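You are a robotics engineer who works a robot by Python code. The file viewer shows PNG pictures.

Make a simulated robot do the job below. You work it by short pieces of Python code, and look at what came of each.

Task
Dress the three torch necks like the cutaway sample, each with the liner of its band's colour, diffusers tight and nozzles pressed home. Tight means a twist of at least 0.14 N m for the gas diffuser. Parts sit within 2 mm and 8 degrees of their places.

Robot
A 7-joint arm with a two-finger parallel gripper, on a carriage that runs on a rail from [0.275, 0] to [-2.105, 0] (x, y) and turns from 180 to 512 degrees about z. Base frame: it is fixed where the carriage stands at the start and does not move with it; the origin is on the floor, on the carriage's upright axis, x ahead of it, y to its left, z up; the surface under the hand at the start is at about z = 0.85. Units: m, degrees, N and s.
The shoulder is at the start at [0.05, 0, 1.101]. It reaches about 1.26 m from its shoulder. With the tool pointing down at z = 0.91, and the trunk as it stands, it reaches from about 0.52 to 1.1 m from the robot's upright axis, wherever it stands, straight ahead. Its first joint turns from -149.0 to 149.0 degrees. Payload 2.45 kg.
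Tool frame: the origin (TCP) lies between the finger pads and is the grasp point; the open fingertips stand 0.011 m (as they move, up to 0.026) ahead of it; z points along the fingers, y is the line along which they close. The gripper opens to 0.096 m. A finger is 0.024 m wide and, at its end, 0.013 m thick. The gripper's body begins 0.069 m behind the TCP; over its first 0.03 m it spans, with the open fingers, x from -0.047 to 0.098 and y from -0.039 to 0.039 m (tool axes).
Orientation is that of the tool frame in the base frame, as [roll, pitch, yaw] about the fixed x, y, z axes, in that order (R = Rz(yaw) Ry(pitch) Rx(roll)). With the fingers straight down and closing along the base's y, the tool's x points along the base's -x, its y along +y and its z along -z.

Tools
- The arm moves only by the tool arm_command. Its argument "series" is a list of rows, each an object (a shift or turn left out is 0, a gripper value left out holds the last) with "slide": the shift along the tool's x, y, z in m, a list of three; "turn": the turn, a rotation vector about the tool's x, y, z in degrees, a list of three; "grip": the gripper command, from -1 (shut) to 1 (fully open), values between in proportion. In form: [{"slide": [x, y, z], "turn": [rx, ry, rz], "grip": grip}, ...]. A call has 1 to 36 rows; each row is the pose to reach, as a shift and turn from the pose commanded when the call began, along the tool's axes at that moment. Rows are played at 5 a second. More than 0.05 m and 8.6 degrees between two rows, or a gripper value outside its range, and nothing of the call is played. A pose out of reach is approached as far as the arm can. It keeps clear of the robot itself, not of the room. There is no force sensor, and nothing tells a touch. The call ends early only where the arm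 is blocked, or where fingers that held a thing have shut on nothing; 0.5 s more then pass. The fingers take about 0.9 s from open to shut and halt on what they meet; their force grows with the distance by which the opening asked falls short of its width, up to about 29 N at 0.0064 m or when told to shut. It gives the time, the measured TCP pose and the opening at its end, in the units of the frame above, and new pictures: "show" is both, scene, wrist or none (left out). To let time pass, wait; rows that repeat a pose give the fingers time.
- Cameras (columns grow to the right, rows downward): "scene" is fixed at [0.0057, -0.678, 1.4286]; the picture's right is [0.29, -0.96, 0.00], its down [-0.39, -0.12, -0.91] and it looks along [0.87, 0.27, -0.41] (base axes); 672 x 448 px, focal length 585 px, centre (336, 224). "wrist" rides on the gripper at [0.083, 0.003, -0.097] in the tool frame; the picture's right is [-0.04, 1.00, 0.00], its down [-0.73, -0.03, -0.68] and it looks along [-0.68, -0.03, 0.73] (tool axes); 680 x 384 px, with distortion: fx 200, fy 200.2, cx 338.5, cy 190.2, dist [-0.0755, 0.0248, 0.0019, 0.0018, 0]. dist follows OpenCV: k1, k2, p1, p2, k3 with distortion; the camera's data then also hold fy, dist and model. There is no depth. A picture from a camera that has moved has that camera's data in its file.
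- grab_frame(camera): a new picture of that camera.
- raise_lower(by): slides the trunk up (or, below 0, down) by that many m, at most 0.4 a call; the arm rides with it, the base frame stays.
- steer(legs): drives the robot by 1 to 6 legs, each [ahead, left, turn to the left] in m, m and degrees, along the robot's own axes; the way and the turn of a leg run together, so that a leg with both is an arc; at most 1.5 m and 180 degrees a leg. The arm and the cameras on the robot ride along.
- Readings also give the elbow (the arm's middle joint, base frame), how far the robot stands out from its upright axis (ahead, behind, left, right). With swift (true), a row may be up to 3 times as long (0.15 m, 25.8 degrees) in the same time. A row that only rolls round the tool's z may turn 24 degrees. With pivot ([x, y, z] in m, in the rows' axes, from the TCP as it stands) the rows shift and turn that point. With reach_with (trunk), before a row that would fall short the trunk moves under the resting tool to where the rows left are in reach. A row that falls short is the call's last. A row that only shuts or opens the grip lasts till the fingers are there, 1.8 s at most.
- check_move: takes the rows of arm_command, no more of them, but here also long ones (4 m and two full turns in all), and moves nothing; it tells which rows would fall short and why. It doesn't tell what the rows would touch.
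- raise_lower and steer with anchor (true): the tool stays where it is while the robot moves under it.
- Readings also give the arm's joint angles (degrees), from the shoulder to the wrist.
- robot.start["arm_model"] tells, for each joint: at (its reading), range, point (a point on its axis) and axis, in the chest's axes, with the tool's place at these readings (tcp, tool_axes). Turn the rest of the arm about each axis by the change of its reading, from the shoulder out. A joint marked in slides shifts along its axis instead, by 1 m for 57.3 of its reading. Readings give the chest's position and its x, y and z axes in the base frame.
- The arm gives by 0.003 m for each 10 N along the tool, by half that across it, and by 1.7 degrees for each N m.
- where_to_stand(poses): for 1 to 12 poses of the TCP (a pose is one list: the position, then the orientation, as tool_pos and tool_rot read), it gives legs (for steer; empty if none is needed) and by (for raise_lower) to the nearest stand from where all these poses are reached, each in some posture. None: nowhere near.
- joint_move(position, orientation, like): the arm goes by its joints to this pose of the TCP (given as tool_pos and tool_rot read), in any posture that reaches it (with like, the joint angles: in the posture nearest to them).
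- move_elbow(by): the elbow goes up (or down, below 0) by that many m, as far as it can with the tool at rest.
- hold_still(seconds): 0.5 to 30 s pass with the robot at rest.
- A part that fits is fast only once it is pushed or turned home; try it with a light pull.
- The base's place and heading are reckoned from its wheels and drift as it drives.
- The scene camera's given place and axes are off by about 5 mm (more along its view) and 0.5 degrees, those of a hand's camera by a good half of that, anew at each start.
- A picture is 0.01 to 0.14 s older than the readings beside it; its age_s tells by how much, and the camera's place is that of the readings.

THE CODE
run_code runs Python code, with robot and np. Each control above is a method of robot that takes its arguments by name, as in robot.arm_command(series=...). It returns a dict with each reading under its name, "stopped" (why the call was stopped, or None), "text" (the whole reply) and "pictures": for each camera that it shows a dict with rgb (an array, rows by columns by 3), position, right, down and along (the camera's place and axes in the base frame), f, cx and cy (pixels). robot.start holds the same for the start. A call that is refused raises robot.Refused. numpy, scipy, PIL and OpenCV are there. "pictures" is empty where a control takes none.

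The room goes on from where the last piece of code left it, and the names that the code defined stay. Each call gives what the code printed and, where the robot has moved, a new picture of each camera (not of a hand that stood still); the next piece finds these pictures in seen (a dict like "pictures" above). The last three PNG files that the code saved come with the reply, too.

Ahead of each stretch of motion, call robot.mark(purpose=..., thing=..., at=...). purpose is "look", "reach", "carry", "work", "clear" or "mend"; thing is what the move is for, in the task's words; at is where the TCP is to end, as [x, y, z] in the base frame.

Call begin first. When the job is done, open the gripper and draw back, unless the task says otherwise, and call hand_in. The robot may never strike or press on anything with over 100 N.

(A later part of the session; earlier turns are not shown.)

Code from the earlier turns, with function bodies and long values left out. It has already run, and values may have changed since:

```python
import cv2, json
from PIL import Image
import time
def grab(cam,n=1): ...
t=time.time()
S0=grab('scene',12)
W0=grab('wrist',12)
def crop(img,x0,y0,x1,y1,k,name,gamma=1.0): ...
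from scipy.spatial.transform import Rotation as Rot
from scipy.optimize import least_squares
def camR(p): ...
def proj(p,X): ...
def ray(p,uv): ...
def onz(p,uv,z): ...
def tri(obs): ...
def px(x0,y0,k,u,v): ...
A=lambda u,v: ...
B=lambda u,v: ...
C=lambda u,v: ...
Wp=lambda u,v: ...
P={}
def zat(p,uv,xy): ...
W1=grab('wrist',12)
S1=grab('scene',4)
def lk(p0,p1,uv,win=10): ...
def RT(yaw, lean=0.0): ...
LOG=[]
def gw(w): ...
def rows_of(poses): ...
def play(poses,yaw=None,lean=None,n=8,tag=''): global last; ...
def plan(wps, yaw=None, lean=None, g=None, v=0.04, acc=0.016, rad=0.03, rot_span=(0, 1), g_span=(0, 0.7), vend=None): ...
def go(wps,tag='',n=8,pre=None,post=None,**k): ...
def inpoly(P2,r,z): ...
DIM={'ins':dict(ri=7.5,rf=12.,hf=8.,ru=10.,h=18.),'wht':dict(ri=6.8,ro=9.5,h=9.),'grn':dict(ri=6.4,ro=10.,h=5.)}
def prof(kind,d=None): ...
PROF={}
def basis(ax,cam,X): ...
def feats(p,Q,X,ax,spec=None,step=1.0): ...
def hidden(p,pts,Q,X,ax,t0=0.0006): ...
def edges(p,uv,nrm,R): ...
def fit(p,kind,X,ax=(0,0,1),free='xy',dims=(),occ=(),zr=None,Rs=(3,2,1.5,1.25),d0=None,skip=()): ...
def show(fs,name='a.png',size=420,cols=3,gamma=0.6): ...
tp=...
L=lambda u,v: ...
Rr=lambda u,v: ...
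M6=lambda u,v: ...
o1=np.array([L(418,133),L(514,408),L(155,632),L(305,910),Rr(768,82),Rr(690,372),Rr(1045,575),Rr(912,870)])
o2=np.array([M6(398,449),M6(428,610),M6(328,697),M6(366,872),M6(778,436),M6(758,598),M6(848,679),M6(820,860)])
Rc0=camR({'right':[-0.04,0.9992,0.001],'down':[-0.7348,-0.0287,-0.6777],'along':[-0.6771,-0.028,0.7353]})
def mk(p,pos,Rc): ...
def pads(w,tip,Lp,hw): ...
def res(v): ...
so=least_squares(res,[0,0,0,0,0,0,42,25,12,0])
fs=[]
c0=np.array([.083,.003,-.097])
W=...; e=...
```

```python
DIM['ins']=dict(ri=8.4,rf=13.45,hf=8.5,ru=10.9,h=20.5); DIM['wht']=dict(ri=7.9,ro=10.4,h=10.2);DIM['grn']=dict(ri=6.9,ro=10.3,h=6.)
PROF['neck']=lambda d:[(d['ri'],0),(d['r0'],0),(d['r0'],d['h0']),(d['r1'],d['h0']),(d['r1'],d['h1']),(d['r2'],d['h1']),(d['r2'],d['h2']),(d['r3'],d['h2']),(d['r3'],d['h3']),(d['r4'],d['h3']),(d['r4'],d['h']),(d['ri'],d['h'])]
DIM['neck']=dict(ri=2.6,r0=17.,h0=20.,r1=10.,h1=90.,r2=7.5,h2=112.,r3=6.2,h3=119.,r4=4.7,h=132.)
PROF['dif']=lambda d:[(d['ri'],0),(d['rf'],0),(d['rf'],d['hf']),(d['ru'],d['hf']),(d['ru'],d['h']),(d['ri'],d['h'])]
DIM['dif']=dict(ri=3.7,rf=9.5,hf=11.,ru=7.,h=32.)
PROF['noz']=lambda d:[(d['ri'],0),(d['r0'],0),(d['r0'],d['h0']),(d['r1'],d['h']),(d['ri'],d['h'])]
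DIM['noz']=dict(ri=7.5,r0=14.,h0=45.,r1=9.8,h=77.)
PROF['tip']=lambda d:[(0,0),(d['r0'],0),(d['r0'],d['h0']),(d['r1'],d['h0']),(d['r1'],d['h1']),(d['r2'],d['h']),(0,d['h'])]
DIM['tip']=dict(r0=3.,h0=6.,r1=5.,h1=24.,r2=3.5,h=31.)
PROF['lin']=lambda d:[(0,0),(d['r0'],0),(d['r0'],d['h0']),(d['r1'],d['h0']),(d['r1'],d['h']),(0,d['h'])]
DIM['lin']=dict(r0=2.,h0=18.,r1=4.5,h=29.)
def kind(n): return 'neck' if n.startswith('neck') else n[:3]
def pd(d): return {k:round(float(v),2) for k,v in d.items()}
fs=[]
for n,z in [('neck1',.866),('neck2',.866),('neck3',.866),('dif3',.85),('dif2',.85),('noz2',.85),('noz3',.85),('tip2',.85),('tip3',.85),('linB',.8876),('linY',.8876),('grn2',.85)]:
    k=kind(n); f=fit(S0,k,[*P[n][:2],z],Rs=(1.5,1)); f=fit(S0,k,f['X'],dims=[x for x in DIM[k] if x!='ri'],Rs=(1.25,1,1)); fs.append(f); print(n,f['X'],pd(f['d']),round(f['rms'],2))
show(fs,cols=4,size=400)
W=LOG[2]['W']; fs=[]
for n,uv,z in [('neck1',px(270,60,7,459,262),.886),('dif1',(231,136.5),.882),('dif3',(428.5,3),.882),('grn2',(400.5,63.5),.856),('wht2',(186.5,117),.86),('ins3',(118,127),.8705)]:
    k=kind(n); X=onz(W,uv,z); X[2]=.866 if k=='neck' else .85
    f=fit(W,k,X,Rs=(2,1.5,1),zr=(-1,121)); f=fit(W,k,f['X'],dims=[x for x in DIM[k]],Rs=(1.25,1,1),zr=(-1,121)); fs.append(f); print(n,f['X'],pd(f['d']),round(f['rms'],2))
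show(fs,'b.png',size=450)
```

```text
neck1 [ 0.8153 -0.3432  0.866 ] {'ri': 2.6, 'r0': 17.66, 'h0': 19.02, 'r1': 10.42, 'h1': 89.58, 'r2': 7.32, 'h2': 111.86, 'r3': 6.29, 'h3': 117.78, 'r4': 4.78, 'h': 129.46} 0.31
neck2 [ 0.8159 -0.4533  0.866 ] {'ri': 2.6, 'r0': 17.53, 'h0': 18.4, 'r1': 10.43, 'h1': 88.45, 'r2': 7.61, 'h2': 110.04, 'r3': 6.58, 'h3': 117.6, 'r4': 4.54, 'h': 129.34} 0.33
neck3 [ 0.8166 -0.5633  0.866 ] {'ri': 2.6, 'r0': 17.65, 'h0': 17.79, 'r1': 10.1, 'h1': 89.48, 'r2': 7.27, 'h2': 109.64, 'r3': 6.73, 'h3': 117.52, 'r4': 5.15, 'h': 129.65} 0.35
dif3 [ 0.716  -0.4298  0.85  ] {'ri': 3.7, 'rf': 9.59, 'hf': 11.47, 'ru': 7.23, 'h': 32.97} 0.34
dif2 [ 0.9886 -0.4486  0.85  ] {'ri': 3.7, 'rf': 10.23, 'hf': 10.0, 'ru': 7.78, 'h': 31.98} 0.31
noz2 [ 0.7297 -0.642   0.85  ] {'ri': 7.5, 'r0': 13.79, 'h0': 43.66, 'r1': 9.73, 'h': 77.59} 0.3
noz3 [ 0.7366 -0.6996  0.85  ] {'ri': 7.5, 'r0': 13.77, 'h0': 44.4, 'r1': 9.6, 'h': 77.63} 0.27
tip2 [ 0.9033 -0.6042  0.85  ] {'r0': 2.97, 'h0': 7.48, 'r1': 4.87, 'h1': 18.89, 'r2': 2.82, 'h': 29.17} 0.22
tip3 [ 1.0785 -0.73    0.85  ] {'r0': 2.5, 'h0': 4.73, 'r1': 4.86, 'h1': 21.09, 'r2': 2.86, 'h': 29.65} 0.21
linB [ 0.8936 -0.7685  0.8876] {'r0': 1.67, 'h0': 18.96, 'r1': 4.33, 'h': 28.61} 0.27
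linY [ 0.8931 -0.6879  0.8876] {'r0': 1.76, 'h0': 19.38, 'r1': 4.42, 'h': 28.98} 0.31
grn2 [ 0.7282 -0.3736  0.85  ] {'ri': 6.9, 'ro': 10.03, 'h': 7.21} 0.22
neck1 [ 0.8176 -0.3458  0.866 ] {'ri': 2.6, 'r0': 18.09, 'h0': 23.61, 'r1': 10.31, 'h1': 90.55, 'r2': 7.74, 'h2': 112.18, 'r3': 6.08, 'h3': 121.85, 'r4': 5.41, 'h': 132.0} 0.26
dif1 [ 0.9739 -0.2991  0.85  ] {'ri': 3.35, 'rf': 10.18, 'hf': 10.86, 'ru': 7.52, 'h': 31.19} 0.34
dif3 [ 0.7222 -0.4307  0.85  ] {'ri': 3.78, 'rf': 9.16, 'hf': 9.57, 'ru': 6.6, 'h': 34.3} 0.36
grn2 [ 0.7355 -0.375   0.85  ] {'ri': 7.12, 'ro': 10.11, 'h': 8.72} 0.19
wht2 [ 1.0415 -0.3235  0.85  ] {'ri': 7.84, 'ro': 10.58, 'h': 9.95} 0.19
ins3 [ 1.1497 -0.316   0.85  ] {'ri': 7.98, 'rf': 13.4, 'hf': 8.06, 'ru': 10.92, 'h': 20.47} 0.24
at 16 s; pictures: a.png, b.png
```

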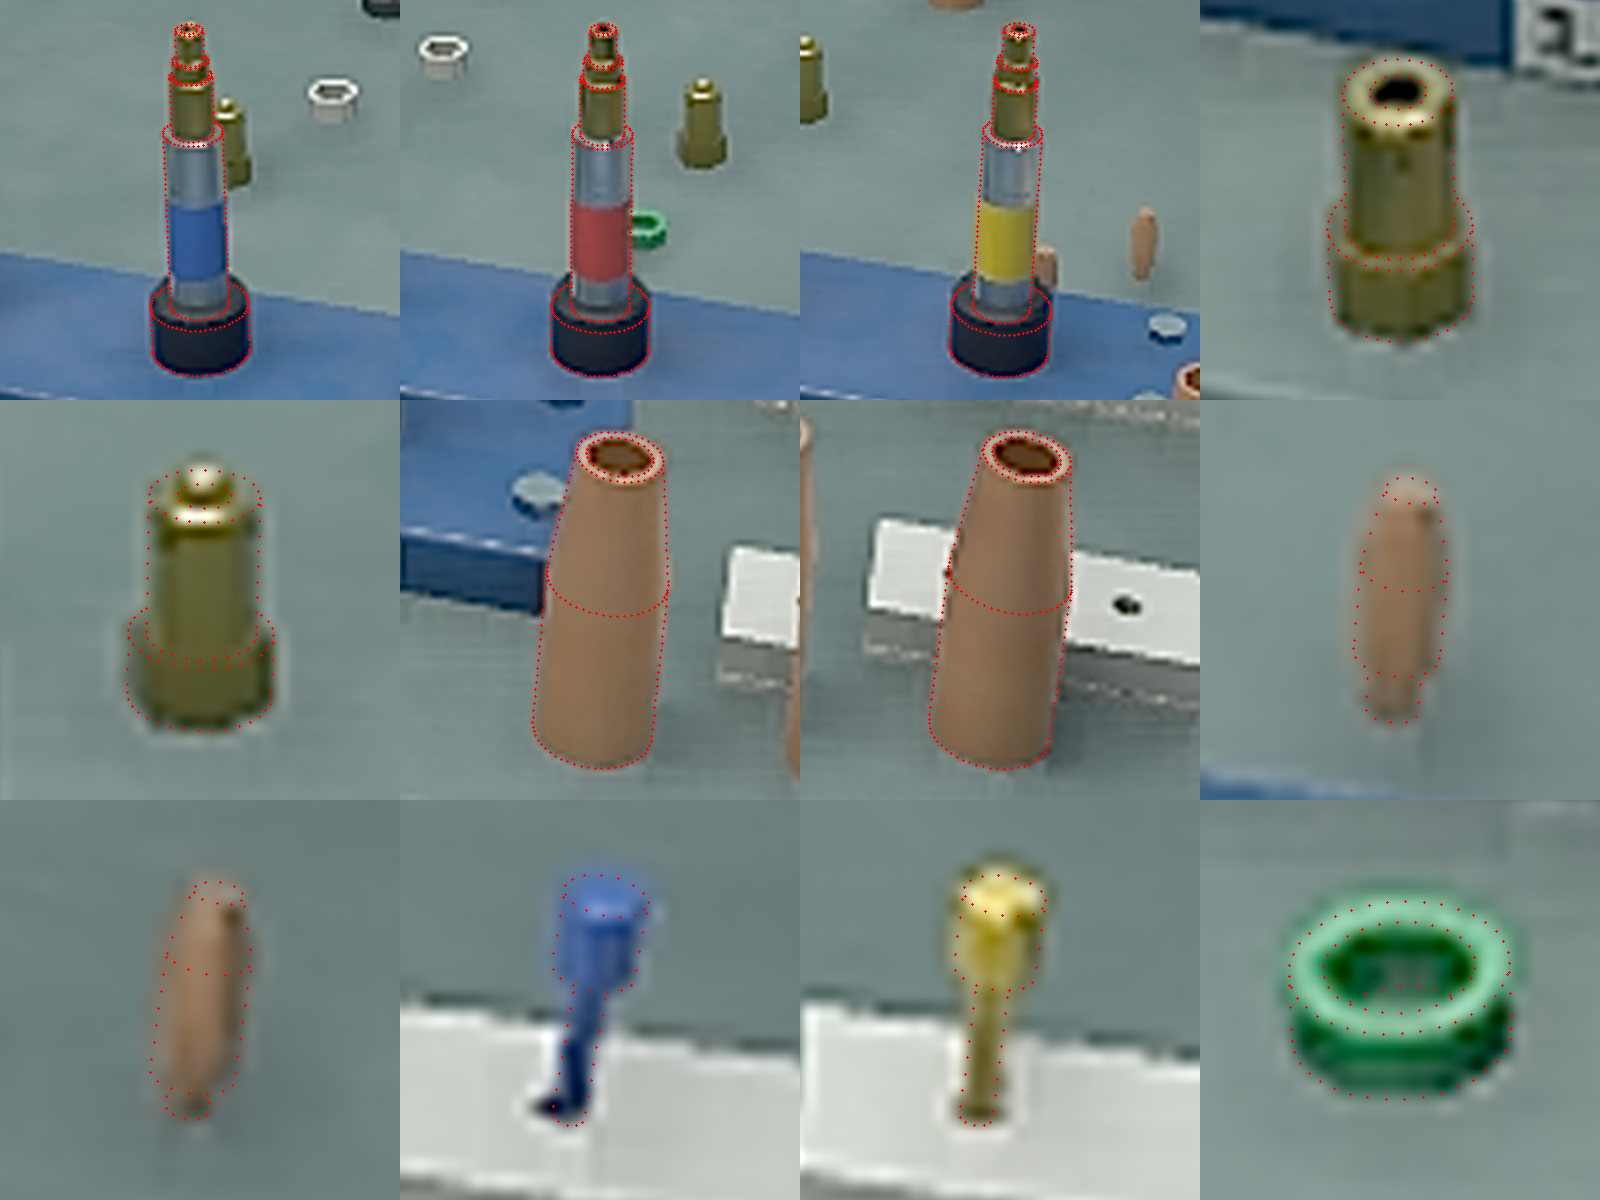

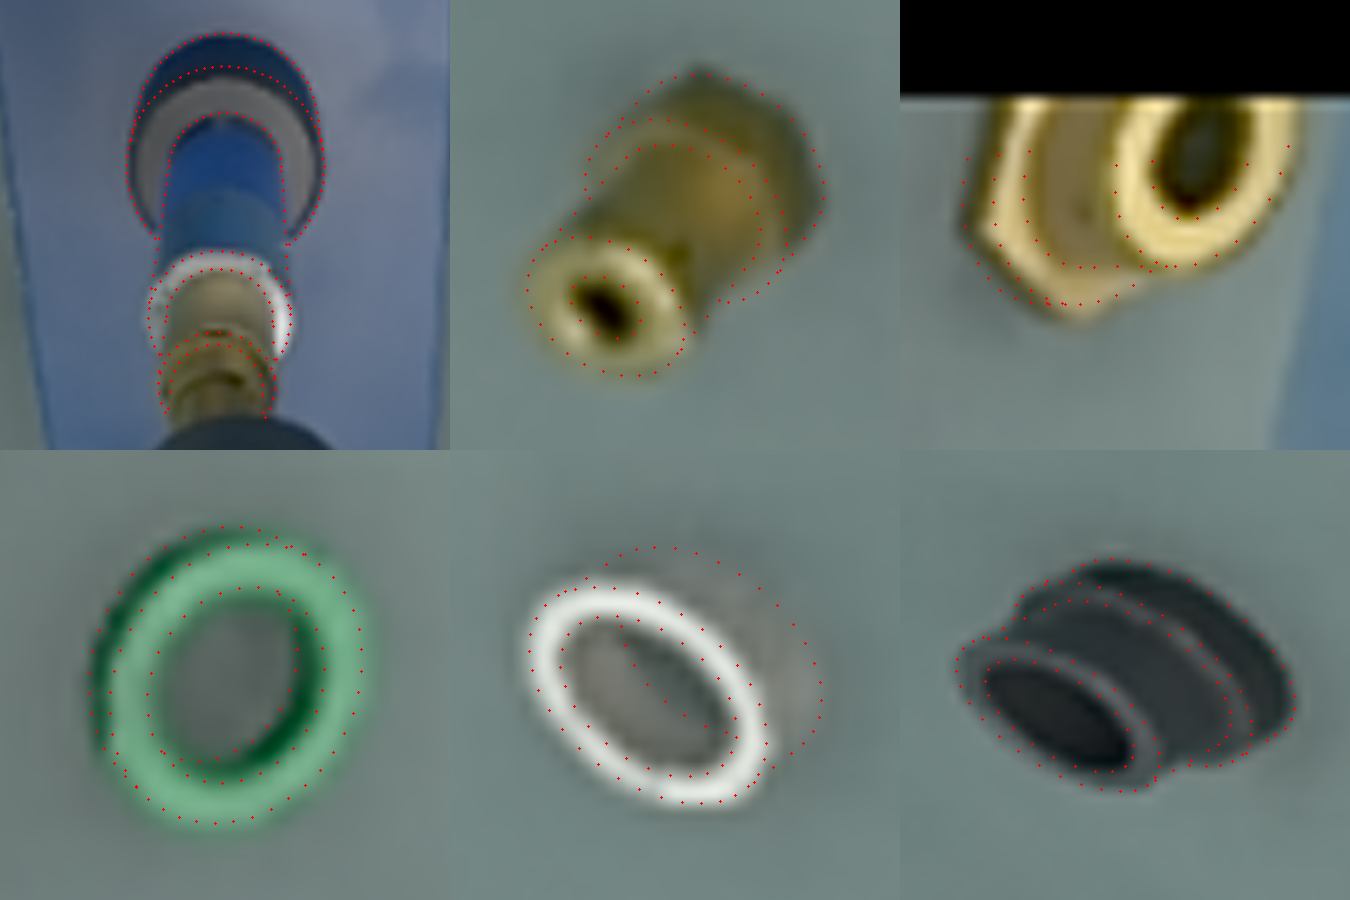

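```python
DIM['neck']=dict(ri=2.4,r0=17.8,h0=20.,r1=10.3,h1=90.,r2=7.5,h2=111.5,r3=6.3,h3=118.5,r4=4.8,h=130.)
DIM['dif']=dict(ri=3.4,rf=9.7,hf=10.5,ru=7.3,h=32.); DIM['noz']=dict(ri=7.3,r0=13.8,h0=44.,r1=9.65,h=77.6)
DIM['tip']=dict(r0=2.8,h0=7.,r1=4.85,h1=21.,r2=2.85,h=29.7); DIM['lin']=dict(r0=1.8,h0=19.,r1=4.4,h=29.); DIM['grn']=dict(ri=6.9,ro=10.2,h=6.8)
ZT=0.85
OBJ={n:np.array([*P[n][:2],.866 if kind(n)=='neck' else .8876 if kind(n)=='lin' else .85]) for n in P if kind(n) in DIM}
VIEW={'a':dict(cp=np.array([0.9124,-0.0409,1.2211]),cR=RT(180),W=W0,S=S0,sig=(1.5,.2)),'b':dict(cp=np.array([0.9117,-0.0445,1.2215]),cR=RT(179.75),W=W1,S=S1,sig=(.4,.06))}
CAL=dict(cw=np.array([.0815,.003,-.097]),rw=np.zeros(3),cs=S0['position'].copy(),rs=np.zeros(3),G=np.zeros(2),zt=.85,zn=.866,zl=.8876)
DV={}; HELD={}; OBS={}
def view(v): return VIEW[v] if v in VIEW else LOG[v]
def rv(a): return cv2.Rodrigues(np.radians(np.asarray(a,float)))[0]
PC=np.array([.815,-.45,1.0]); Rs0=camR(S0)
def c2w(p,C=None): C=C or CAL; return PC+rv([*C['G'],0])@(np.asarray(p)-PC)
def w2c(p): return PC+rv([*CAL['G'],0]).T@(np.asarray(p)-PC)
def pose(v,C=None,dv=None):
    C=C or CAL; e=view(v); dv=DV.get(v,np.zeros(6)) if dv is None else dv
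    return c2w(e['cp'],C)+dv[:3]/1000, rv(dv[3:])@rv([*C['G'],0])@e['cR']
def cam(v,c,C=None,dv=None):
    C=C or CAL; e=view(v)
    if c=='S': return mk(e['S'],C['cs'],rv(C['rs'])@Rs0)
    p,R=pose(v,C,dv); return mk(e['W'],p+R@C['cw'],rv(C['rw'])@Rc0@R.T)
def fingers(v):
    p,R=pose(v); w=view(v).get('w',.096); tip=.026 if w<.05 else .011
    def o(c,pts):
        a=(pts-p)@R; b=(c['position']-p)@R; d=b-a; d/=np.linalg.norm(d,axis=1,keepdims=True); h=np.zeros(len(a),bool)
        m=.0006 if 'dist' in c else .002
        bx=[([-.012-m,w/2-m,-.02],[.012+m,w/2+.013+m,tip+m]),([-.012-m,-w/2-.013-m,-.02],[.012+m,-w/2+m,tip+m]),([-.016,w/2,-.07],[.016,w/2+.021,-.015]),([-.016,-w/2-.021,-.07],[.016,-w/2,-.015]),([-.034,-.04,-.2],[.034,.04,-.066])]
        for lo,hi in bx:
            t0=(np.array(lo)-a)/d; t1=(np.array(hi)-a)/d; tn=np.minimum(t0,t1).max(1); tf=np.maximum(t0,t1).min(1); h|=(tf>np.maximum(tn,0))
        return h
    return o
def observe(v,c,n,sig=None,keep=True,X=None,**k):
    p=cam(v,c); tp,R=pose(v); ax=(0,0,1)
    if X is None: X=tp+R@HELD[n] if n in HELD else OBJ[n]
    occ=[fingers(v)]+list(k.pop('occ',[]))
    f=fit(p,kind(n),X,occ=occ,**k)
    if keep: OBS[(v,c,n)]=dict(zc=f['zc'],uv=f['c'],sig=sig or ((.1,.2) if c=='W' else (.12,.25)))
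    return f
def BA(verbose=True):
    vs=sorted({o[0] for o in OBS if o[1]=='W' or o[2] in HELD},key=str); ns=sorted({o[2] for o in OBS if o[2] not in HELD}); hs=sorted({o[2] for o in OBS if o[2] in HELD})
    x0=np.r_[CAL['cw']*1e3,CAL['rw'],CAL['cs']*1e3,CAL['rs'],CAL['G'],CAL['zt']*1e3,CAL['zn']*1e3,CAL['zl']*1e3,np.concatenate([DV.get(v,np.zeros(6)) for v in vs]),np.concatenate([OBJ[n][:2]*1e3 for n in ns]),np.concatenate([HELD[n]*1e3 for n in hs])]
    iv={v:17+6*i for i,v in enumerate(vs)}; io={n:17+6*len(vs)+2*i for i,n in enumerate(ns)}; ih={n:17+6*len(vs)+2*len(ns)+3*i for i,n in enumerate(hs)}
    zk=lambda n:{'neck':'zn','lin':'zl'}.get(kind(n),'zt')
    def un(x): return dict(cw=x[:3]/1e3,rw=x[3:6],cs=x[6:9]/1e3,rs=x[9:12],G=x[12:14],zt=x[14]/1e3,zn=x[15]/1e3,zl=x[16]/1e3)
    def one(key,x):
        v,c,n=key; o=OBS[key]; C=un(x); dv=x[iv[v]:iv[v]+6] if v in iv else np.zeros(6); p=cam(v,c,C,dv)
        if n in ih: tp,R=pose(v,C,dv); X=tp+R@x[ih[n]:ih[n]+3]/1e3
        else: X=np.r_[x[io[n]:io[n]+2]/1e3,C[zk(n)]]
        q=proj(p,np.array([X+[0,0,o['zc']],X+[0,0,o['zc']+.001]])); t=q[1]-q[0]; t/=np.linalg.norm(t); d=q[0]-o['uv']
        return np.array([d[0]*t[1]-d[1]*t[0],d@t])/o['sig']
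    mu=x0.copy(); sg=np.full(len(x0),100.)
    mu[:17]=np.r_[83,3,-97,0,0,0,S0['position']*1e3,0,0,0,0,0,850,866,887.6]; sg[:17]=[2.5,2.5,1.,.4,.4,.4,8,6,6,.6,.6,.6,.04,.04,3,10,10]
    for v in vs: a,b=view(v).get('sig',(.25,.05)); mu[iv[v]:iv[v]+6]=0; sg[iv[v]:iv[v]+6]=[a]*3+[b]*3
    for n in hs: mu[ih[n]+1]=0; sg[ih[n]+1]=.2
    x=x0.copy()
    for it in range(3):
        H=np.diag(1/sg**2); g=(x-mu)/sg**2
        for key in OBS:
            v,c,n=key; r0=one(key,x); idx=list(range(0,6) if c=='W' else range(6,12))+[12,13]+(list(range(iv[v],iv[v]+6)) if v in iv else [])+(list(range(ih[n],ih[n]+3)) if n in ih else [io[n],io[n]+1,14+['zt','zn','zl'].index(zk(n))])
            J=np.zeros((2,len(idx)))
            for a,i in enumerate(idx): y=x.copy(); y[i]+=1e-3; J[:,a]=(one(key,y)-r0)/1e-3
            w=1/(1+(r0/2.5)**2) if it else np.ones(2); H[np.ix_(idx,idx)]+=J.T@(J*w[:,None]); g[idx]+=J.T@(w*r0)
        for n in hs:   # a held part stood on the table when it was gripped
            if n in GRIPV and GRIPV[n] in iv:
                v=GRIPV[n]; idx=[12,13,14,16]+list(range(iv[v],iv[v]+6))+list(range(ih[n],ih[n]+3))
                def f(x): tp,R=pose(v,un(x),x[iv[v]:iv[v]+6]); return ((tp*1e3+R@x[ih[n]:ih[n]+3])[2]-x[16 if kind(n)=='lin' else 14])/.15
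                r0=f(x); J=np.array([(f(x+1e-3*(np.arange(len(x))==i))-r0)/1e-3 for i in idx]); H[np.ix_(idx,idx)]+=np.outer(J,J); g[idx]+=J*r0
        x=x-np.linalg.solve(H,g)
    CAL.update(un(x)); sd=np.sqrt(np.diag(np.linalg.inv(H)))
    for v in vs: DV[v]=x[iv[v]:iv[v]+6]
    for n in ns: OBJ[n]=np.r_[x[io[n]:io[n]+2]/1e3,CAL[zk(n)]]
    for n in hs: HELD[n]=x[ih[n]:ih[n]+3]/1e3
    R={k:one(k,x)*OBS[k]['sig'] for k in OBS}
    if verbose:
        print('cal',np.round(x[:17],2)); print('sd ',np.round(sd[:17],2))
        print('rms',np.sqrt(np.mean(np.array(list(R.values()))**2,0)),'bad',{k:np.round(r,2).tolist() for k,r in R.items() if np.abs(r/OBS[k]['sig']).max()>3.5})
    return R
fs=[]
for n in OBJ:
    occ=[('neck',OBJ[m]) for m in('neck1','neck2','neck3') if m!=n]
    if n in('tip1',): continue
    f=observe('a','S',n,occ=occ,Rs=(2,1.5,1,1),sig=(.3,.4) if n in('dif1','grn3') else None); OBJ[n]=f['X']
for v,names in [('a',['ins1','ins2','wht1','wht2','grn3','dif1','dif2','noz1','tip1','tip2','tip3']),('b',['ins1','ins2','wht1','wht2','grn3','dif1','dif2','noz1','tip1','tip2','tip3'])]:
    for n in names: fs.append(observe(v,'W',n,Rs=(2,1.5,1,1)))
show(fs,size=200,cols=8)
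fs=[]
for v,n,uv in [(0,'ins1',px(240,70,6,567,447)),(0,'ins2',(420,50)),(0,'wht3',(429,179)),(0,'grn1',(465,202.5)),(1,'ins2',(446,59)),(1,'wht3',(444,199.5)),(1,'grn1',(481,222)),(2,'dif1',(231,136.5)),(2,'grn2',(400.5,63.5)),(2,'wht2',(186.5,117)),(2,'ins3',(118,127)),(2,'wht1',(274.5,204.5))]:
    h=DIM[kind(n)]['h']/1e3; fs.append(observe(v,'W',n,X=onz(cam(v,'W'),uv,.85+h)-[0,0,h],Rs=(2,1.5,1,1)))
HELD['ins1h']=np.array([0,0,.038]); GRIPV={'ins1h':1}
for v,c in[(1,'W'),(2,'W'),(1,'S'),(2,'S')]: fs.append(observe(v,c,'ins1h'))
tp,R=pose(2); fs.append(observe(2,'W','neck1',X=np.array([.8165,-.3465,.866]),occ=[('ins',tp+R@HELD['ins1h'])],Rs=(2,1.5,1,1)))
show(fs,'b.png',size=320,cols=4)
t=time.time(); Rz=BA(); print(time.time()-t,DV,HELD,OBJ['neck1'],OBJ['neck2'],OBJ['neck3'])
```

```text
Traceback (most recent call last):
  File "code13", line 88, in <module>
    h=DIM[kind(n)]['h']/1e3; fs.append(observe(v,'W',n,X=onz(cam(v,'W'),uv,.85+h)-[0,0,h],Rs=(2,1.5,1,1)))
                                       ~~~~~~~^^^^^^^^^^^^^^^^^^^^^^^^^^^^^^^^^^^^^^^^^^^^^^^^^^^^^^^^^^^
  File "code13", line 36, in observe
    f=fit(p,kind(n),X,occ=occ,**k)
  File "code8", line 72, in fit
    off,w=edges(p,uv,nrm,R); tg=uv+nrm*off[:,None]
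          ~~~~~^^^^^^^^^^^^
  File "code8", line 48, in edges
    x0=max(0,int(q[...,0].min())-6); y0=max(0,int(q[...,1].min())-6); x1=int(q[...,0].max())+7; y1=int(q[...,1].max())+7
                 ~~~~~~~~~~~~^^
ValueError: zero-size array to reduction operation minimum which has no identity
at 16 s; pictures: a.png
```

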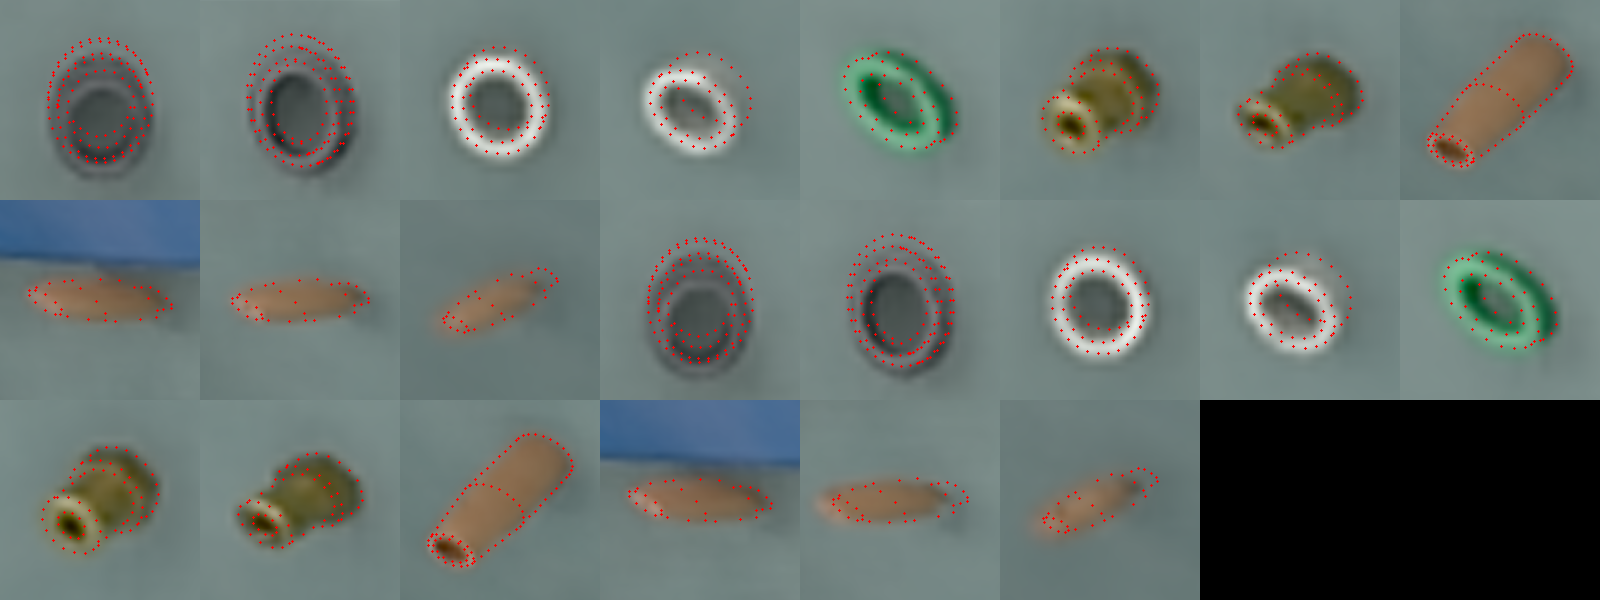

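```python
def labels(p,Q,X,ax,uv):
    e1,e2,ax=basis(ax,p['position'],X); Bm=np.array([e1,e2,ax]); o=Bm@(p['position']-X); d=ray(p,uv)@Bm.T
    best=np.full(uv.shape[:-1],np.inf); lab=np.full(uv.shape[:-1],-1)
    for i in range(len(Q)):
        (r0,z0),(r1,z1)=Q[i],Q[(i+1)%len(Q)]
        if max(r0,r1)<1e-5: continue
        if abs(z1-z0)<1e-7:
            t=(z0-o[2])/d[...,2]; r=np.hypot(o[0]+t*d[...,0],o[1]+t*d[...,1]); c=[(t,(r>=min(r0,r1))&(r<=max(r0,r1)))]
        else:
            k=(r1-r0)/(z1-z0); b0=r0+k*(o[2]-z0); a=d[...,0]**2+d[...,1]**2-(k*d[...,2])**2; b=o[0]*d[...,0]+o[1]*d[...,1]-b0*k*d[...,2]; cc=o[0]**2+o[1]**2-b0*b0; D=b*b-a*cc; c=[]
            for sg in(-1,1):
                t=(-b+sg*np.sqrt(np.maximum(D,0)))/a; z=o[2]+t*d[...,2]; c.append((t,(D>0)&(z>=min(z0,z1))&(z<=max(z0,z1))))
        for t,ok in c: m=ok&(t>0)&(t<best); best[m]=t[m]; lab[m]=i
    return lab,best
def coarse(p,k,X,occ=(),R=4,ax=(0,0,1),zr=None):
    Q=prof(k); X=np.array(X,float); uv=proj(p,feats(p,Q,X,ax)[0]); lo=uv.min(0)-2.5; hi=uv.max(0)+2.5; st=max(.5,np.sqrt(np.prod(hi-lo)/2500))
    g=np.stack(np.meshgrid(np.arange(lo[0],hi[0],st),np.arange(lo[1],hi[1],st)),-1); lab,t=labels(p,Q,X,ax,g)
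    near=cv2.dilate((lab>=0).astype(np.uint8),cv2.getStructuringElement(cv2.MORPH_ELLIPSE,(2*int(2.5/st)+1,)*2))>0
    g,lab,t=g[near],lab[near],t[near]; t=np.where(lab>=0,t,np.linalg.norm(X-p['position'])); pts=p['position']+ray(p,g)*t[:,None]; ok=(g[:,1]>0)&(g[:,0]>0)
    for o in occ: ok&=~(o(p,pts) if callable(o) else hidden(p,pts,prof(o[0])*[1.12,1],np.array(o[1]),(0,0,1)))
    g,lab=g[ok],lab[ok]+1; im=(255*(np.asarray(p['rgb'],np.float32)/255)**.7); cnt=np.maximum(np.bincount(lab),1); best=(1e18,None)
    for dx in np.arange(-R,R+.1,.5):
        for dy in np.arange(-R,R+.1,.5):
            I=cv2.remap(im,(g[None,:,0]+dx).astype(np.float32),(g[None,:,1]+dy).astype(np.float32),cv2.INTER_LINEAR,borderMode=cv2.BORDER_REPLICATE)[0]
            m=np.stack([np.bincount(lab,I[:,c])/cnt for c in range(3)],1); c=((I-m[lab])**2).sum()/((I-I.mean(0))**2).sum()
            if c<best[0]: best=(c,np.array([dx,dy]))
    h=Q[:,1].max()/2; return onz(p,proj(p,X+[0,0,h])+best[1],X[2]+h)-[0,0,h]
def observe(v,c,n,sig=None,keep=True,X=None,cr=3,**k):
    p=cam(v,c); tp,R=pose(v)
    if X is None: X=tp+R@HELD[n] if n in HELD else OBJ[n]
    occ=[fingers(v)]+list(k.pop('occ',[]))
    if cr: X=coarse(p,kind(n),X,occ,cr)
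    k.setdefault('Rs',(1.25,1,1))
    f=fit(p,kind(n),X,occ=occ,**k)
    if keep: OBS[(v,c,n)]=dict(zc=f['zc'],uv=f['c'],sig=np.array(sig or ((.1,.2) if c=='W' else (.12,.25))))
    return f
fs=[]
for n in OBJ:
    occ=[('neck',OBJ[m]) for m in('neck1','neck2','neck3') if m!=n and n in('dif1','grn3')]
    if n in('tip1',): continue
    f=observe('a','S',n,occ=occ,sig=(.3,.4) if n in('dif1','grn3') else None,cr=0 if kind(n) in('neck','lin') else 2); OBJ[n]=f['X']; fs.append(f)
for v in 'ab':
    for n in ['ins1','ins2','wht1','wht2','grn3','dif1','dif2','noz1','tip1','tip2','tip3']: fs.append(observe(v,'W',n,sig=(.15,.8) if kind(n)=='tip' else (.15,.25)))
show(fs,size=200,cols=8)
fs=[]
for v,n,uv in [(0,'ins1',px(240,70,6,567,447)),(0,'ins2',(420,50)),(0,'wht3',(429,179)),(0,'grn1',(465,202.5)),(1,'ins2',(446,59)),(1,'wht3',(444,199.5)),(1,'grn1',(481,222)),(2,'dif1',(231,136.5)),(2,'grn2',(400.5,63.5)),(2,'wht2',(186.5,117)),(2,'ins3',(118,127))]:
    h=DIM[kind(n)]['h']/1e3; fs.append(observe(v,'W',n,X=onz(cam(v,'W'),uv,.85+h)-[0,0,h]))
HELD['ins1h']=np.array([0,0,.038]); GRIPV={'ins1h':1}
for v,c in[(1,'W'),(2,'W'),(1,'S'),(2,'S')]: fs.append(observe(v,c,'ins1h'))
tp,R=pose(2); fs.append(observe(2,'W','neck1',X=np.array([.8165,-.3465,.866]),occ=[('ins',tp+R@HELD['ins1h'])],Rs=(2,1.5,1,1),cr=0))
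show(fs,'b.png',size=320,cols=4)
t=time.time(); Rz=BA(); print(time.time()-t,DV,HELD,OBJ['neck1'],OBJ['neck2'],OBJ['neck3'])
```

```text
cal [  81.68    2.54  -96.84    0.32   -0.56    0.4     9.6  -685.58 1427.85   -0.22    0.29    0.     -0.01    0.03  851.09  870.21  888.15]
sd  [0.62 0.28 0.94 0.09 0.07 0.1  1.88 1.6  1.92 0.09 0.09 0.05 0.04 0.04 1.04 1.15 9.46]
rms [0.082 0.53 ] bad {('a', 'W', 'ins1'): [-0.32, 1.82], ('a', 'W', 'ins2'): [-0.12, 1.15], ('a', 'W', 'dif1'): [0.04, 1.84], ('b', 'W', 'ins2'): [-0.18, 1.35], ('b', 'W', 'dif1'): [-0.03, 2.0]}
0.23971009254455566 {0: array([-0.2824,  0.1065,  0.0744,  0.0167,  0.0256,  0.0355]), 1: array([ 0.4889, -0.1023, -0.369 ,  0.0076, -0.0055, -0.018 ]), 2: array([-0.0359,  0.1836,  0.2519,  0.0372,  0.0137, -0.0064]), 'a': array([-0.0903, -1.4097, -0.46  , -0.0646,  0.1256, -0.054 ]), 'b': array([-0.4427, -0.3461,  0.1182, -0.0518,  0.0706,  0.0043])} {'ins1h': array([-0.0001, -0.0002,  0.0363])} [ 0.8166 -0.3468  0.8702] [ 0.8174 -0.4564  0.8702] [ 0.818  -0.5661  0.8702]
at 16 s; pictures: a.png, b.png
```

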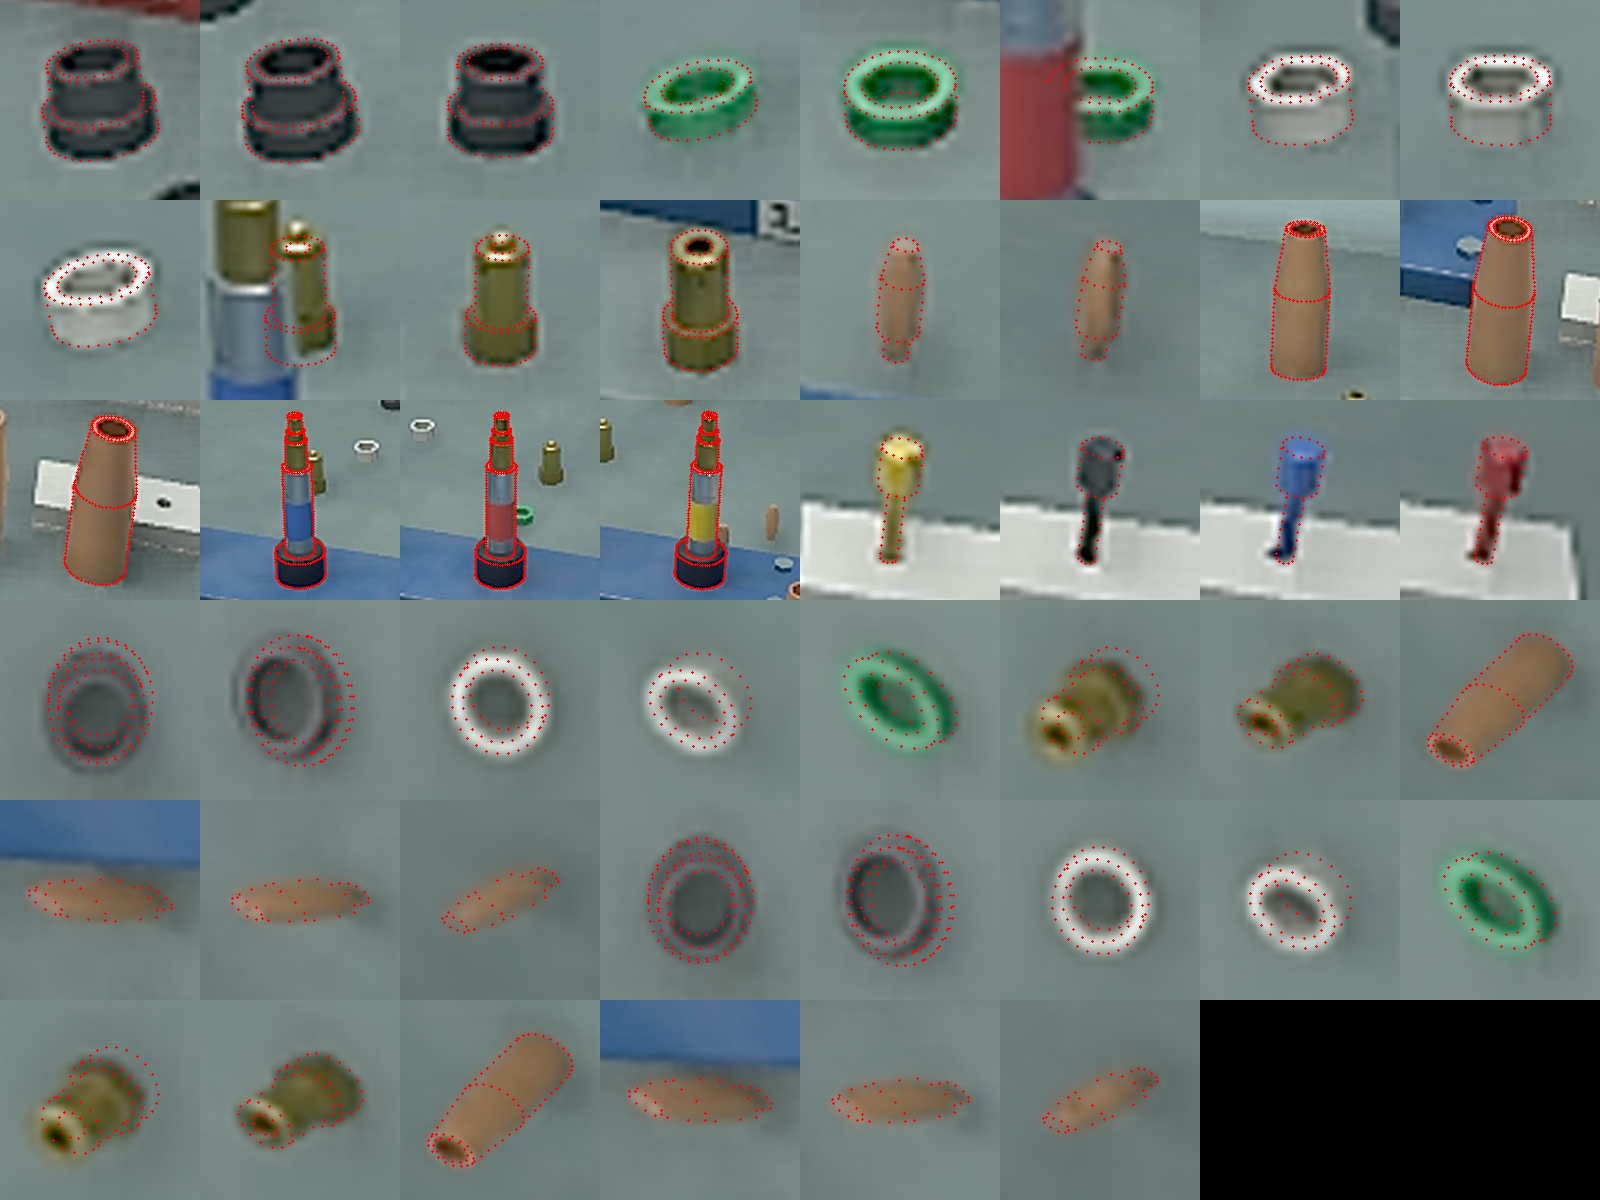

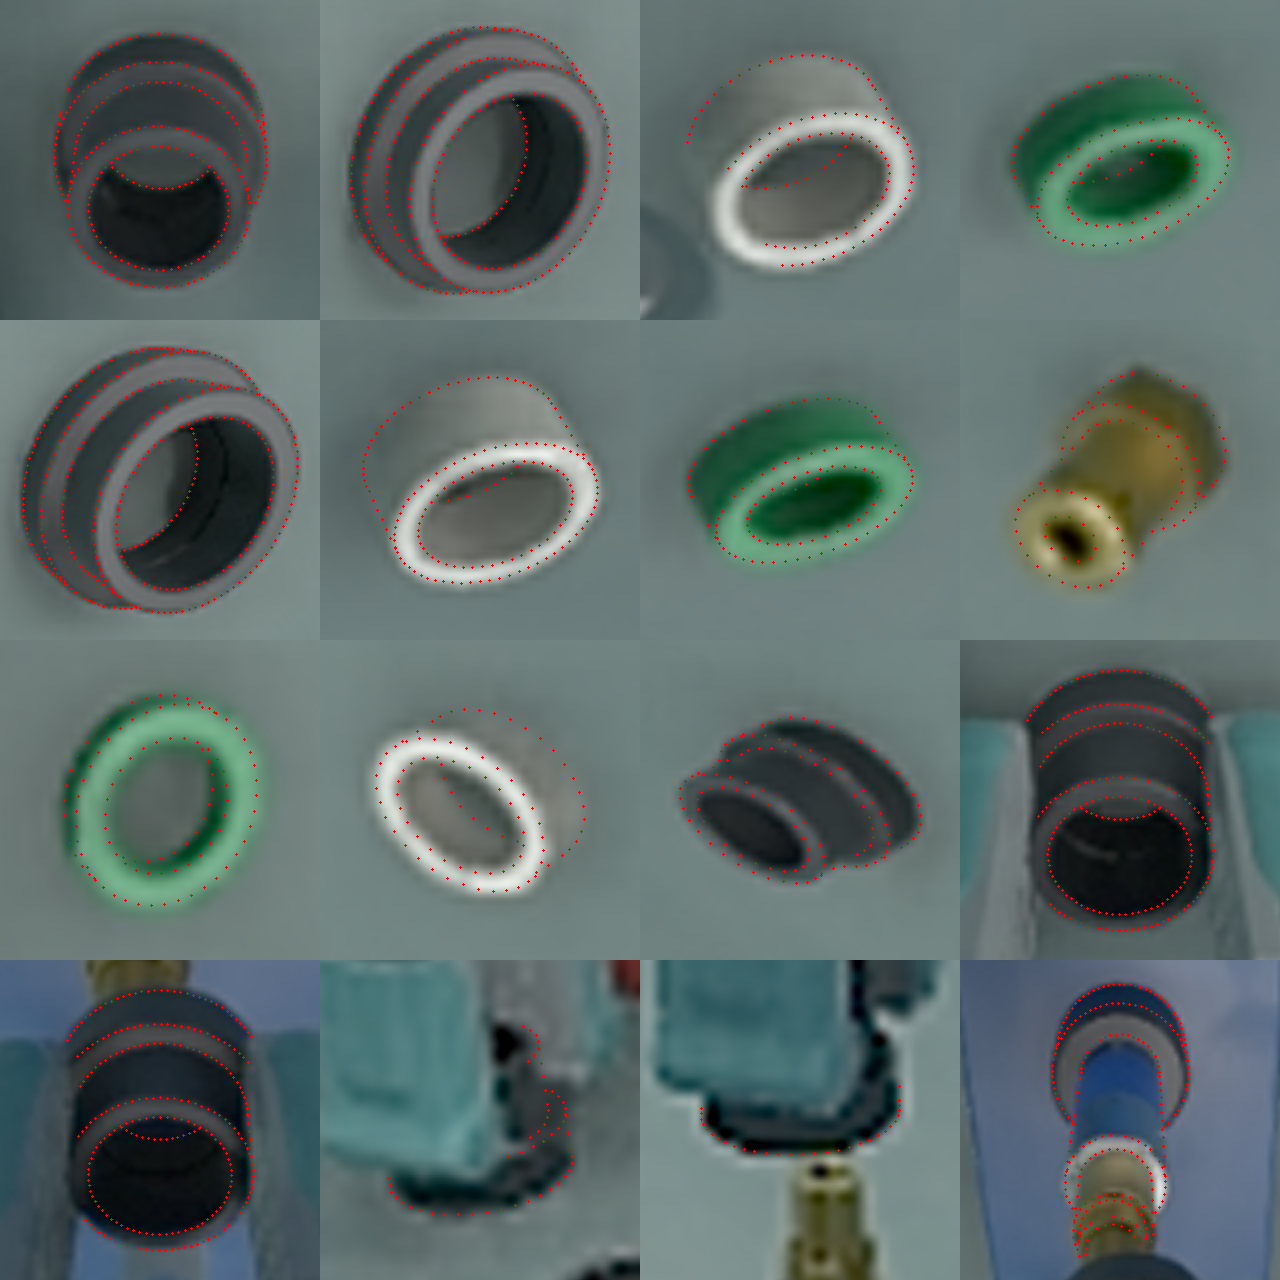

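```python
for k in [('a','S','dif1'),('a','S','grn3'),(1,'S','ins1h')]+[(v,'W',n) for v in 'ab' for n in('ins1','ins2','dif1')]: OBS.pop(k,None)
BA(False)
for v in 'ab':
    for n in('ins1','ins2','dif1'): observe(v,'W',n,cr=0,Rs=(.8,.8),sig=(.2,.3))
BA(); print(DV,HELD,[OBJ['neck%d'%i] for i in(1,2,3)])
def aim(v,held,neck):
    tp,R=pose(v); X=tp+R@HELD[held]; d=OBJ[neck]-X
    return view(v)['cp'][:2]+d[:2], X[2]-view(v)['cp'][2]
xy,dz=aim(2,'ins1h','neck1'); print(xy,dz)
e=go([[*xy,1.039],[*xy,1.022]],acc=0.008,rad=0.005,tag='ins1 part way')
v=len(LOG)-1; tp,R=pose(v); oc=[('ins',tp+R@HELD['ins1h'])]
fs=[[observe(v,'W','ins1h',cr=0),observe(v,'W','neck1',occ=oc,cr=0,zr=(-1,112))],[observe(v,'S','ins1h',cr=0),observe(v,'S','neck1',occ=oc,cr=0,zr=(85,112),keep=False)]]
for f in fs: print(f[0]['X'],f[1]['X'])
for n in['dif1','grn2','wht2','ins3']: observe(v,'W',n,cr=0)
BA(); print(DV,aim(v,'ins1h','neck1')); show(fs,size=700)
```

```text
cal [  82.63    2.96  -96.89    0.44   -0.46    0.36    7.2  -684.87 1427.97   -0.25    0.18    0.02   -0.04    0.02  850.73  869.77  887.6 ]
sd  [0.61 0.28 0.94 0.09 0.08 0.1  1.9  1.64 1.94 0.09 0.1  0.05 0.04 0.04 1.05 1.16 9.46]
rms [0.0412 0.1504] bad {}
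{0: array([-0.333 ,  0.022 ,  0.1279,  0.0027,  0.0201,  0.0375]), 1: array([ 0.4119, -0.1405, -0.3809, -0.0053, -0.0205, -0.025 ]), 2: array([-0.0387,  0.1633,  0.2535,  0.0278,  0.014 , -0.0051]), 'a': array([-0.1623, -0.1215,  0.0997, -0.0444,  0.0709, -0.0359]), 'b': array([-0.0953, -0.0756, -0.0248, -0.0163,  0.0198,  0.0056])} {'ins1h': array([ 0.0002, -0.    ,  0.0365])} [array([ 0.8165, -0.3472,  0.8698]), array([ 0.8174, -0.4569,  0.8698]), array([ 0.8179, -0.5668,  0.8698])]
[ 0.8165 -0.3472] -0.036342017859756215
#3 ins1 part way t=17.2 cmd [ 0.8165 -0.3472  1.022 ] err mm [0.2 0.9 0.1] deg [ 0.   0.2 -0.1] w 0.0216 
[ 0.8164 -0.3471  0.9854] [ 0.8155 -0.346   0.8698]
[ 0.8175 -0.3481  0.9854] [ 0.8171 -0.3469  0.8698]
cal [  82.51    3.02  -96.87    0.44   -0.41    0.26    6.71 -682.6  1427.68   -0.25    0.08   -0.03   -0.03    0.01  850.93  870.05  887.54]
sd  [0.59 0.26 0.93 0.08 0.07 0.09 1.72 1.46 1.82 0.08 0.09 0.05 0.03 0.04 1.03 1.12 9.46]
rms [0.0485 0.1469] bad {}
{0: array([-0.3293,  0.0381,  0.1405,  0.0033,  0.0199,  0.0378]), 1: array([ 0.3945, -0.1318, -0.3543, -0.0053, -0.0217, -0.0259]), 2: array([-0.4875,  0.4104,  0.4062,  0.0323,  0.0317,  0.0155]), 'a': array([-0.1809, -0.1252,  0.0465, -0.0551,  0.0704, -0.0359]), 'b': array([-0.1079, -0.1013, -0.0268, -0.0214,  0.0213,  0.0054]), 3: array([ 0.4686, -0.2657, -0.1906, -0.0041, -0.0122, -0.0217])} (array([ 0.8155, -0.3463]), np.float64(-0.03663202280626243))
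at 17 s; pictures: scene, wrist, a.png
```

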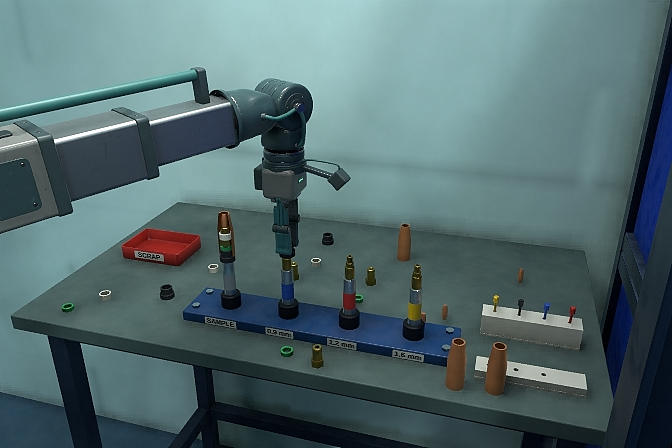

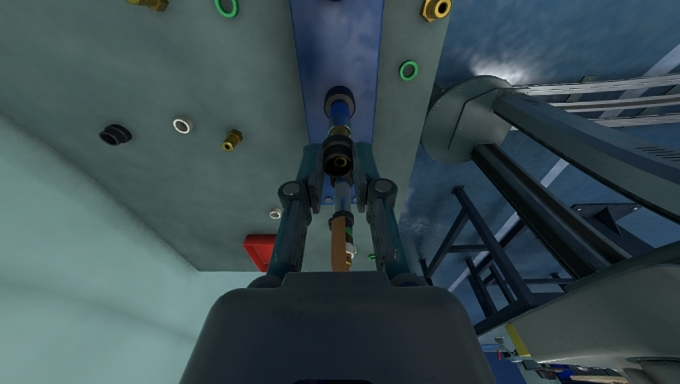

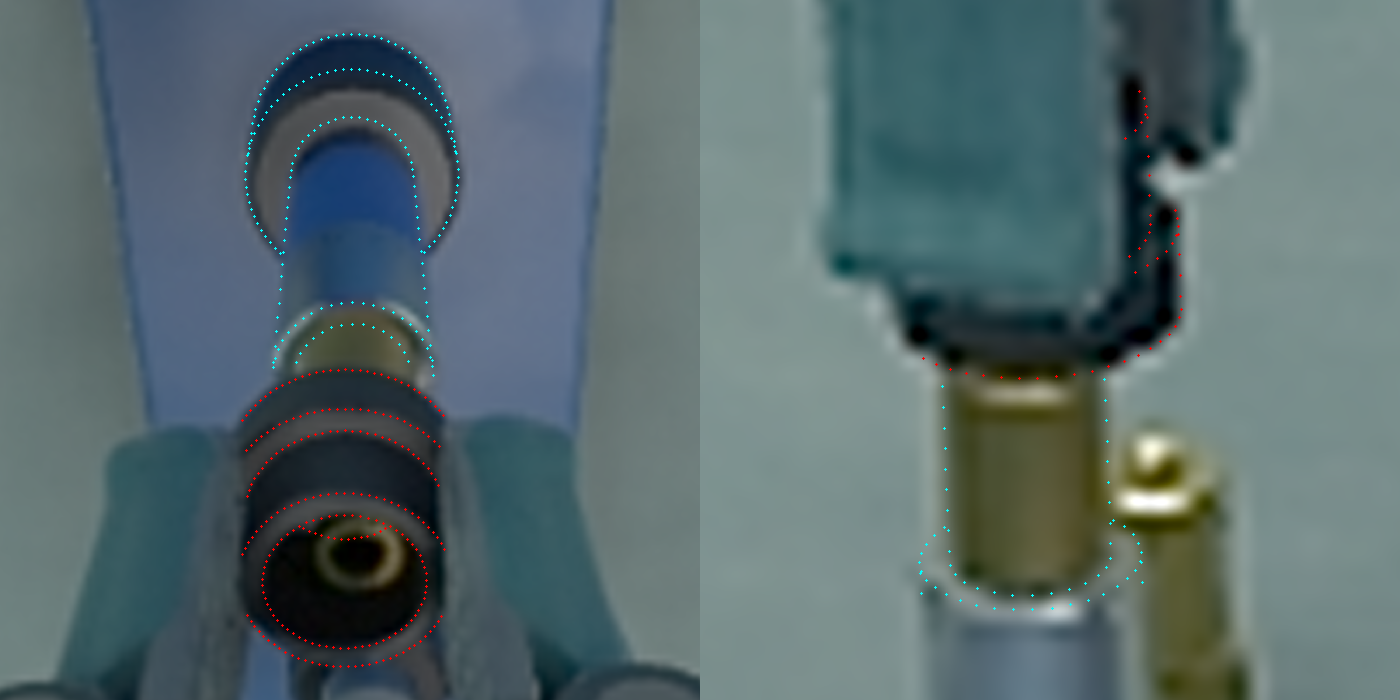

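```python
xy=np.array([.8158,-.3466])
e=go([[*xy,1.020],[*xy,0.997]],acc=0.003,v=0.008,rad=0.001,tag='ins1 seat')
v=len(LOG)-1; tp,R=pose(v); oc=[('ins',tp+R@HELD['ins1h'])]
fs=[[observe(v,'W','ins1h',cr=0,keep=False),observe(v,'W','neck1',occ=oc,cr=0)],[observe(v,'S','ins1h',cr=0,keep=False),observe(v,'S','neck1',occ=oc,cr=0,zr=(55,112),keep=False)]]
for f in fs: print(f[0]['X'],f[1]['X'])
for n in['dif1','grn2','wht2','ins3']: observe(v,'W',n,cr=0)
BA(); print(DV[v],aim(v,'ins1h','neck1')); show(fs,size=700)
crop(e['W']['rgb'],300,85,380,200,10,'b.png',0.6);
```

```text
#4 ins1 seat t=19.1 cmd [ 0.8158 -0.3466  0.997 ] err mm [ 1.3  0.3 21.4] deg [ 0.1  0.5 -0.1] w 0.0216 STOPPED: stopped in row 7: the arm was blocked; the commanded pose is now the measured one
time: 19.1
tool_pos: [0.8171, -0.3463, 1.0184]
tool_rot: [179.5, 0.1, -90.1]
gripper_width: 0.0216
joint angles: [31.6, 93.5, 5.4, 6.1, -0.2, -94.0, -121.7]
elbow: [0.7354, -0.2945, 1.2289]
joints allow a turn about the tool's z of: [290.0, -50.0]
trunk travel left (down, up): [-0.7, 0.01]
robot x, y, heading: [0.211, -0.0006, -0.1]
stands out: [0.662, 2.525, 0.285, 0.452]
chest position: [0.209, -0.0004, 1.1935]
chest axes: [[1.0, -0.0043, 0.0008], [0.0043, 1.0, -0.0005], [-0.0008, 0.0005, 1.0]]
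stopped in row 7: the arm was blocked; the commanded pose is now the measured one
Traceback (most recent call last):
  File "code16", line 3, in <module>
    e=go([[*xy,1.020],[*xy,0.997]],acc=0.003,v=0.008,rad=0.001,tag='ins1 seat')
  File "code7", line 73, in go
    return play(out,yaw,lean,n,tag)
  File "code7", line 31, in play
    if r['stopped']: print(r['text']); raise RuntimeError('stopped')
                                       ^^^^^^^^^^^^^^^^^^^^^^^^^^^^^
RuntimeError: stopped
at 19 s; pictures: scene, wrist
```

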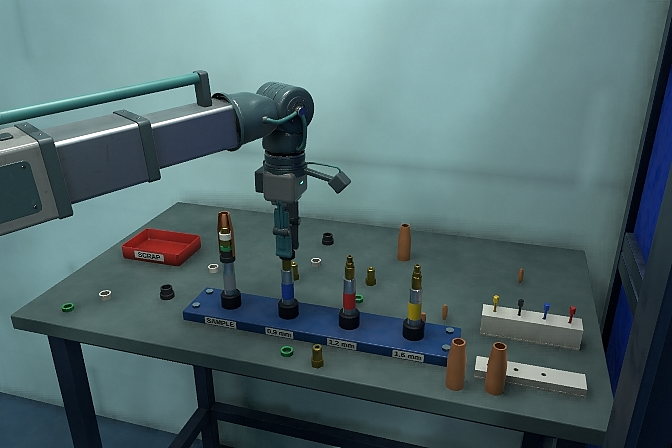

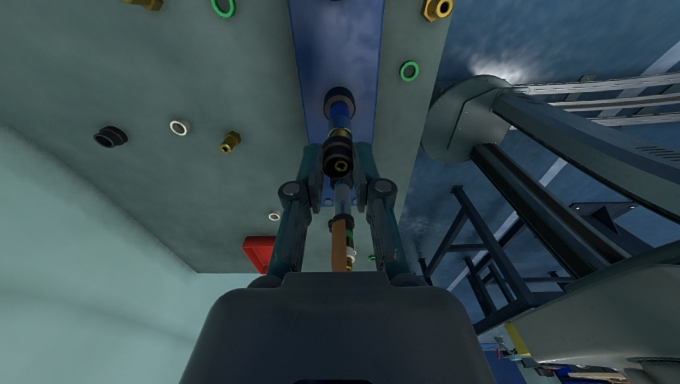

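```python
v=4; e=LOG[v]; e['cp']=np.array([.817,-.3468,1.0184]); e['cR']=e['mR']; e['sig']=(1,.3)
for it in range(2):
    tp,R=pose(v); oc=[('ins',tp+R@HELD['ins1h'])]
    fs=[[observe(v,'W','ins1h',cr=2,keep=False),observe(v,'W','neck1',occ=oc,cr=0,zr=(-1,112))],[observe(v,'S','ins1h',cr=0,keep=False),observe(v,'S','neck1',occ=oc,cr=0,zr=(55,112),keep=False)]]
    for n in['dif1','grn2','wht2','ins3']: observe(v,'W',n,cr=2)
    BA(it==1)
for f in fs: print(f[0]['X'],f[1]['X'])
tp,R=pose(v); print(DV[v],tp,Rot.from_matrix(R).as_euler('xyz',degrees=True),pose(3)[0],fs[0][0]['c'],OBS[(3,'W','ins1h')])
show(fs,size=700)
Image.fromarray(np.hstack([crop(LOG[i]['W']['rgb'],310,110,370,190,12,None,0.55) for i in(3,4)])).save('b.png')
```

```text
cal [  82.49    3.02  -96.87    0.43   -0.41    0.26    6.75 -682.45 1427.74   -0.25    0.08   -0.02   -0.03    0.01  850.95  870.16  887.6 ]
sd  [0.58 0.26 0.93 0.08 0.07 0.09 1.7  1.45 1.81 0.08 0.08 0.05 0.03 0.04 1.03 1.12 9.46]
rms [0.0483 0.1425] bad {}
[ 0.8179 -0.349   0.9806] [ 0.816  -0.3462  0.87  ]
[ 0.8196 -0.3467  0.9806] [ 0.8167 -0.3465  0.87  ]
[ 0.7602 -0.6338 -1.4924 -0.0036 -0.0917  0.0774] [ 0.8178 -0.3474  1.0168] [179.5781   0.0643 -90.0225] [ 0.8169 -0.3474  1.0218] [337.2637 157.0945] {'zc': np.float64(0.01277998407762019), 'uv': array([337.8628, 159.7661]), 'sig': array([0.1, 0.2])}
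at 19 s; pictures: a.png, b.png
```

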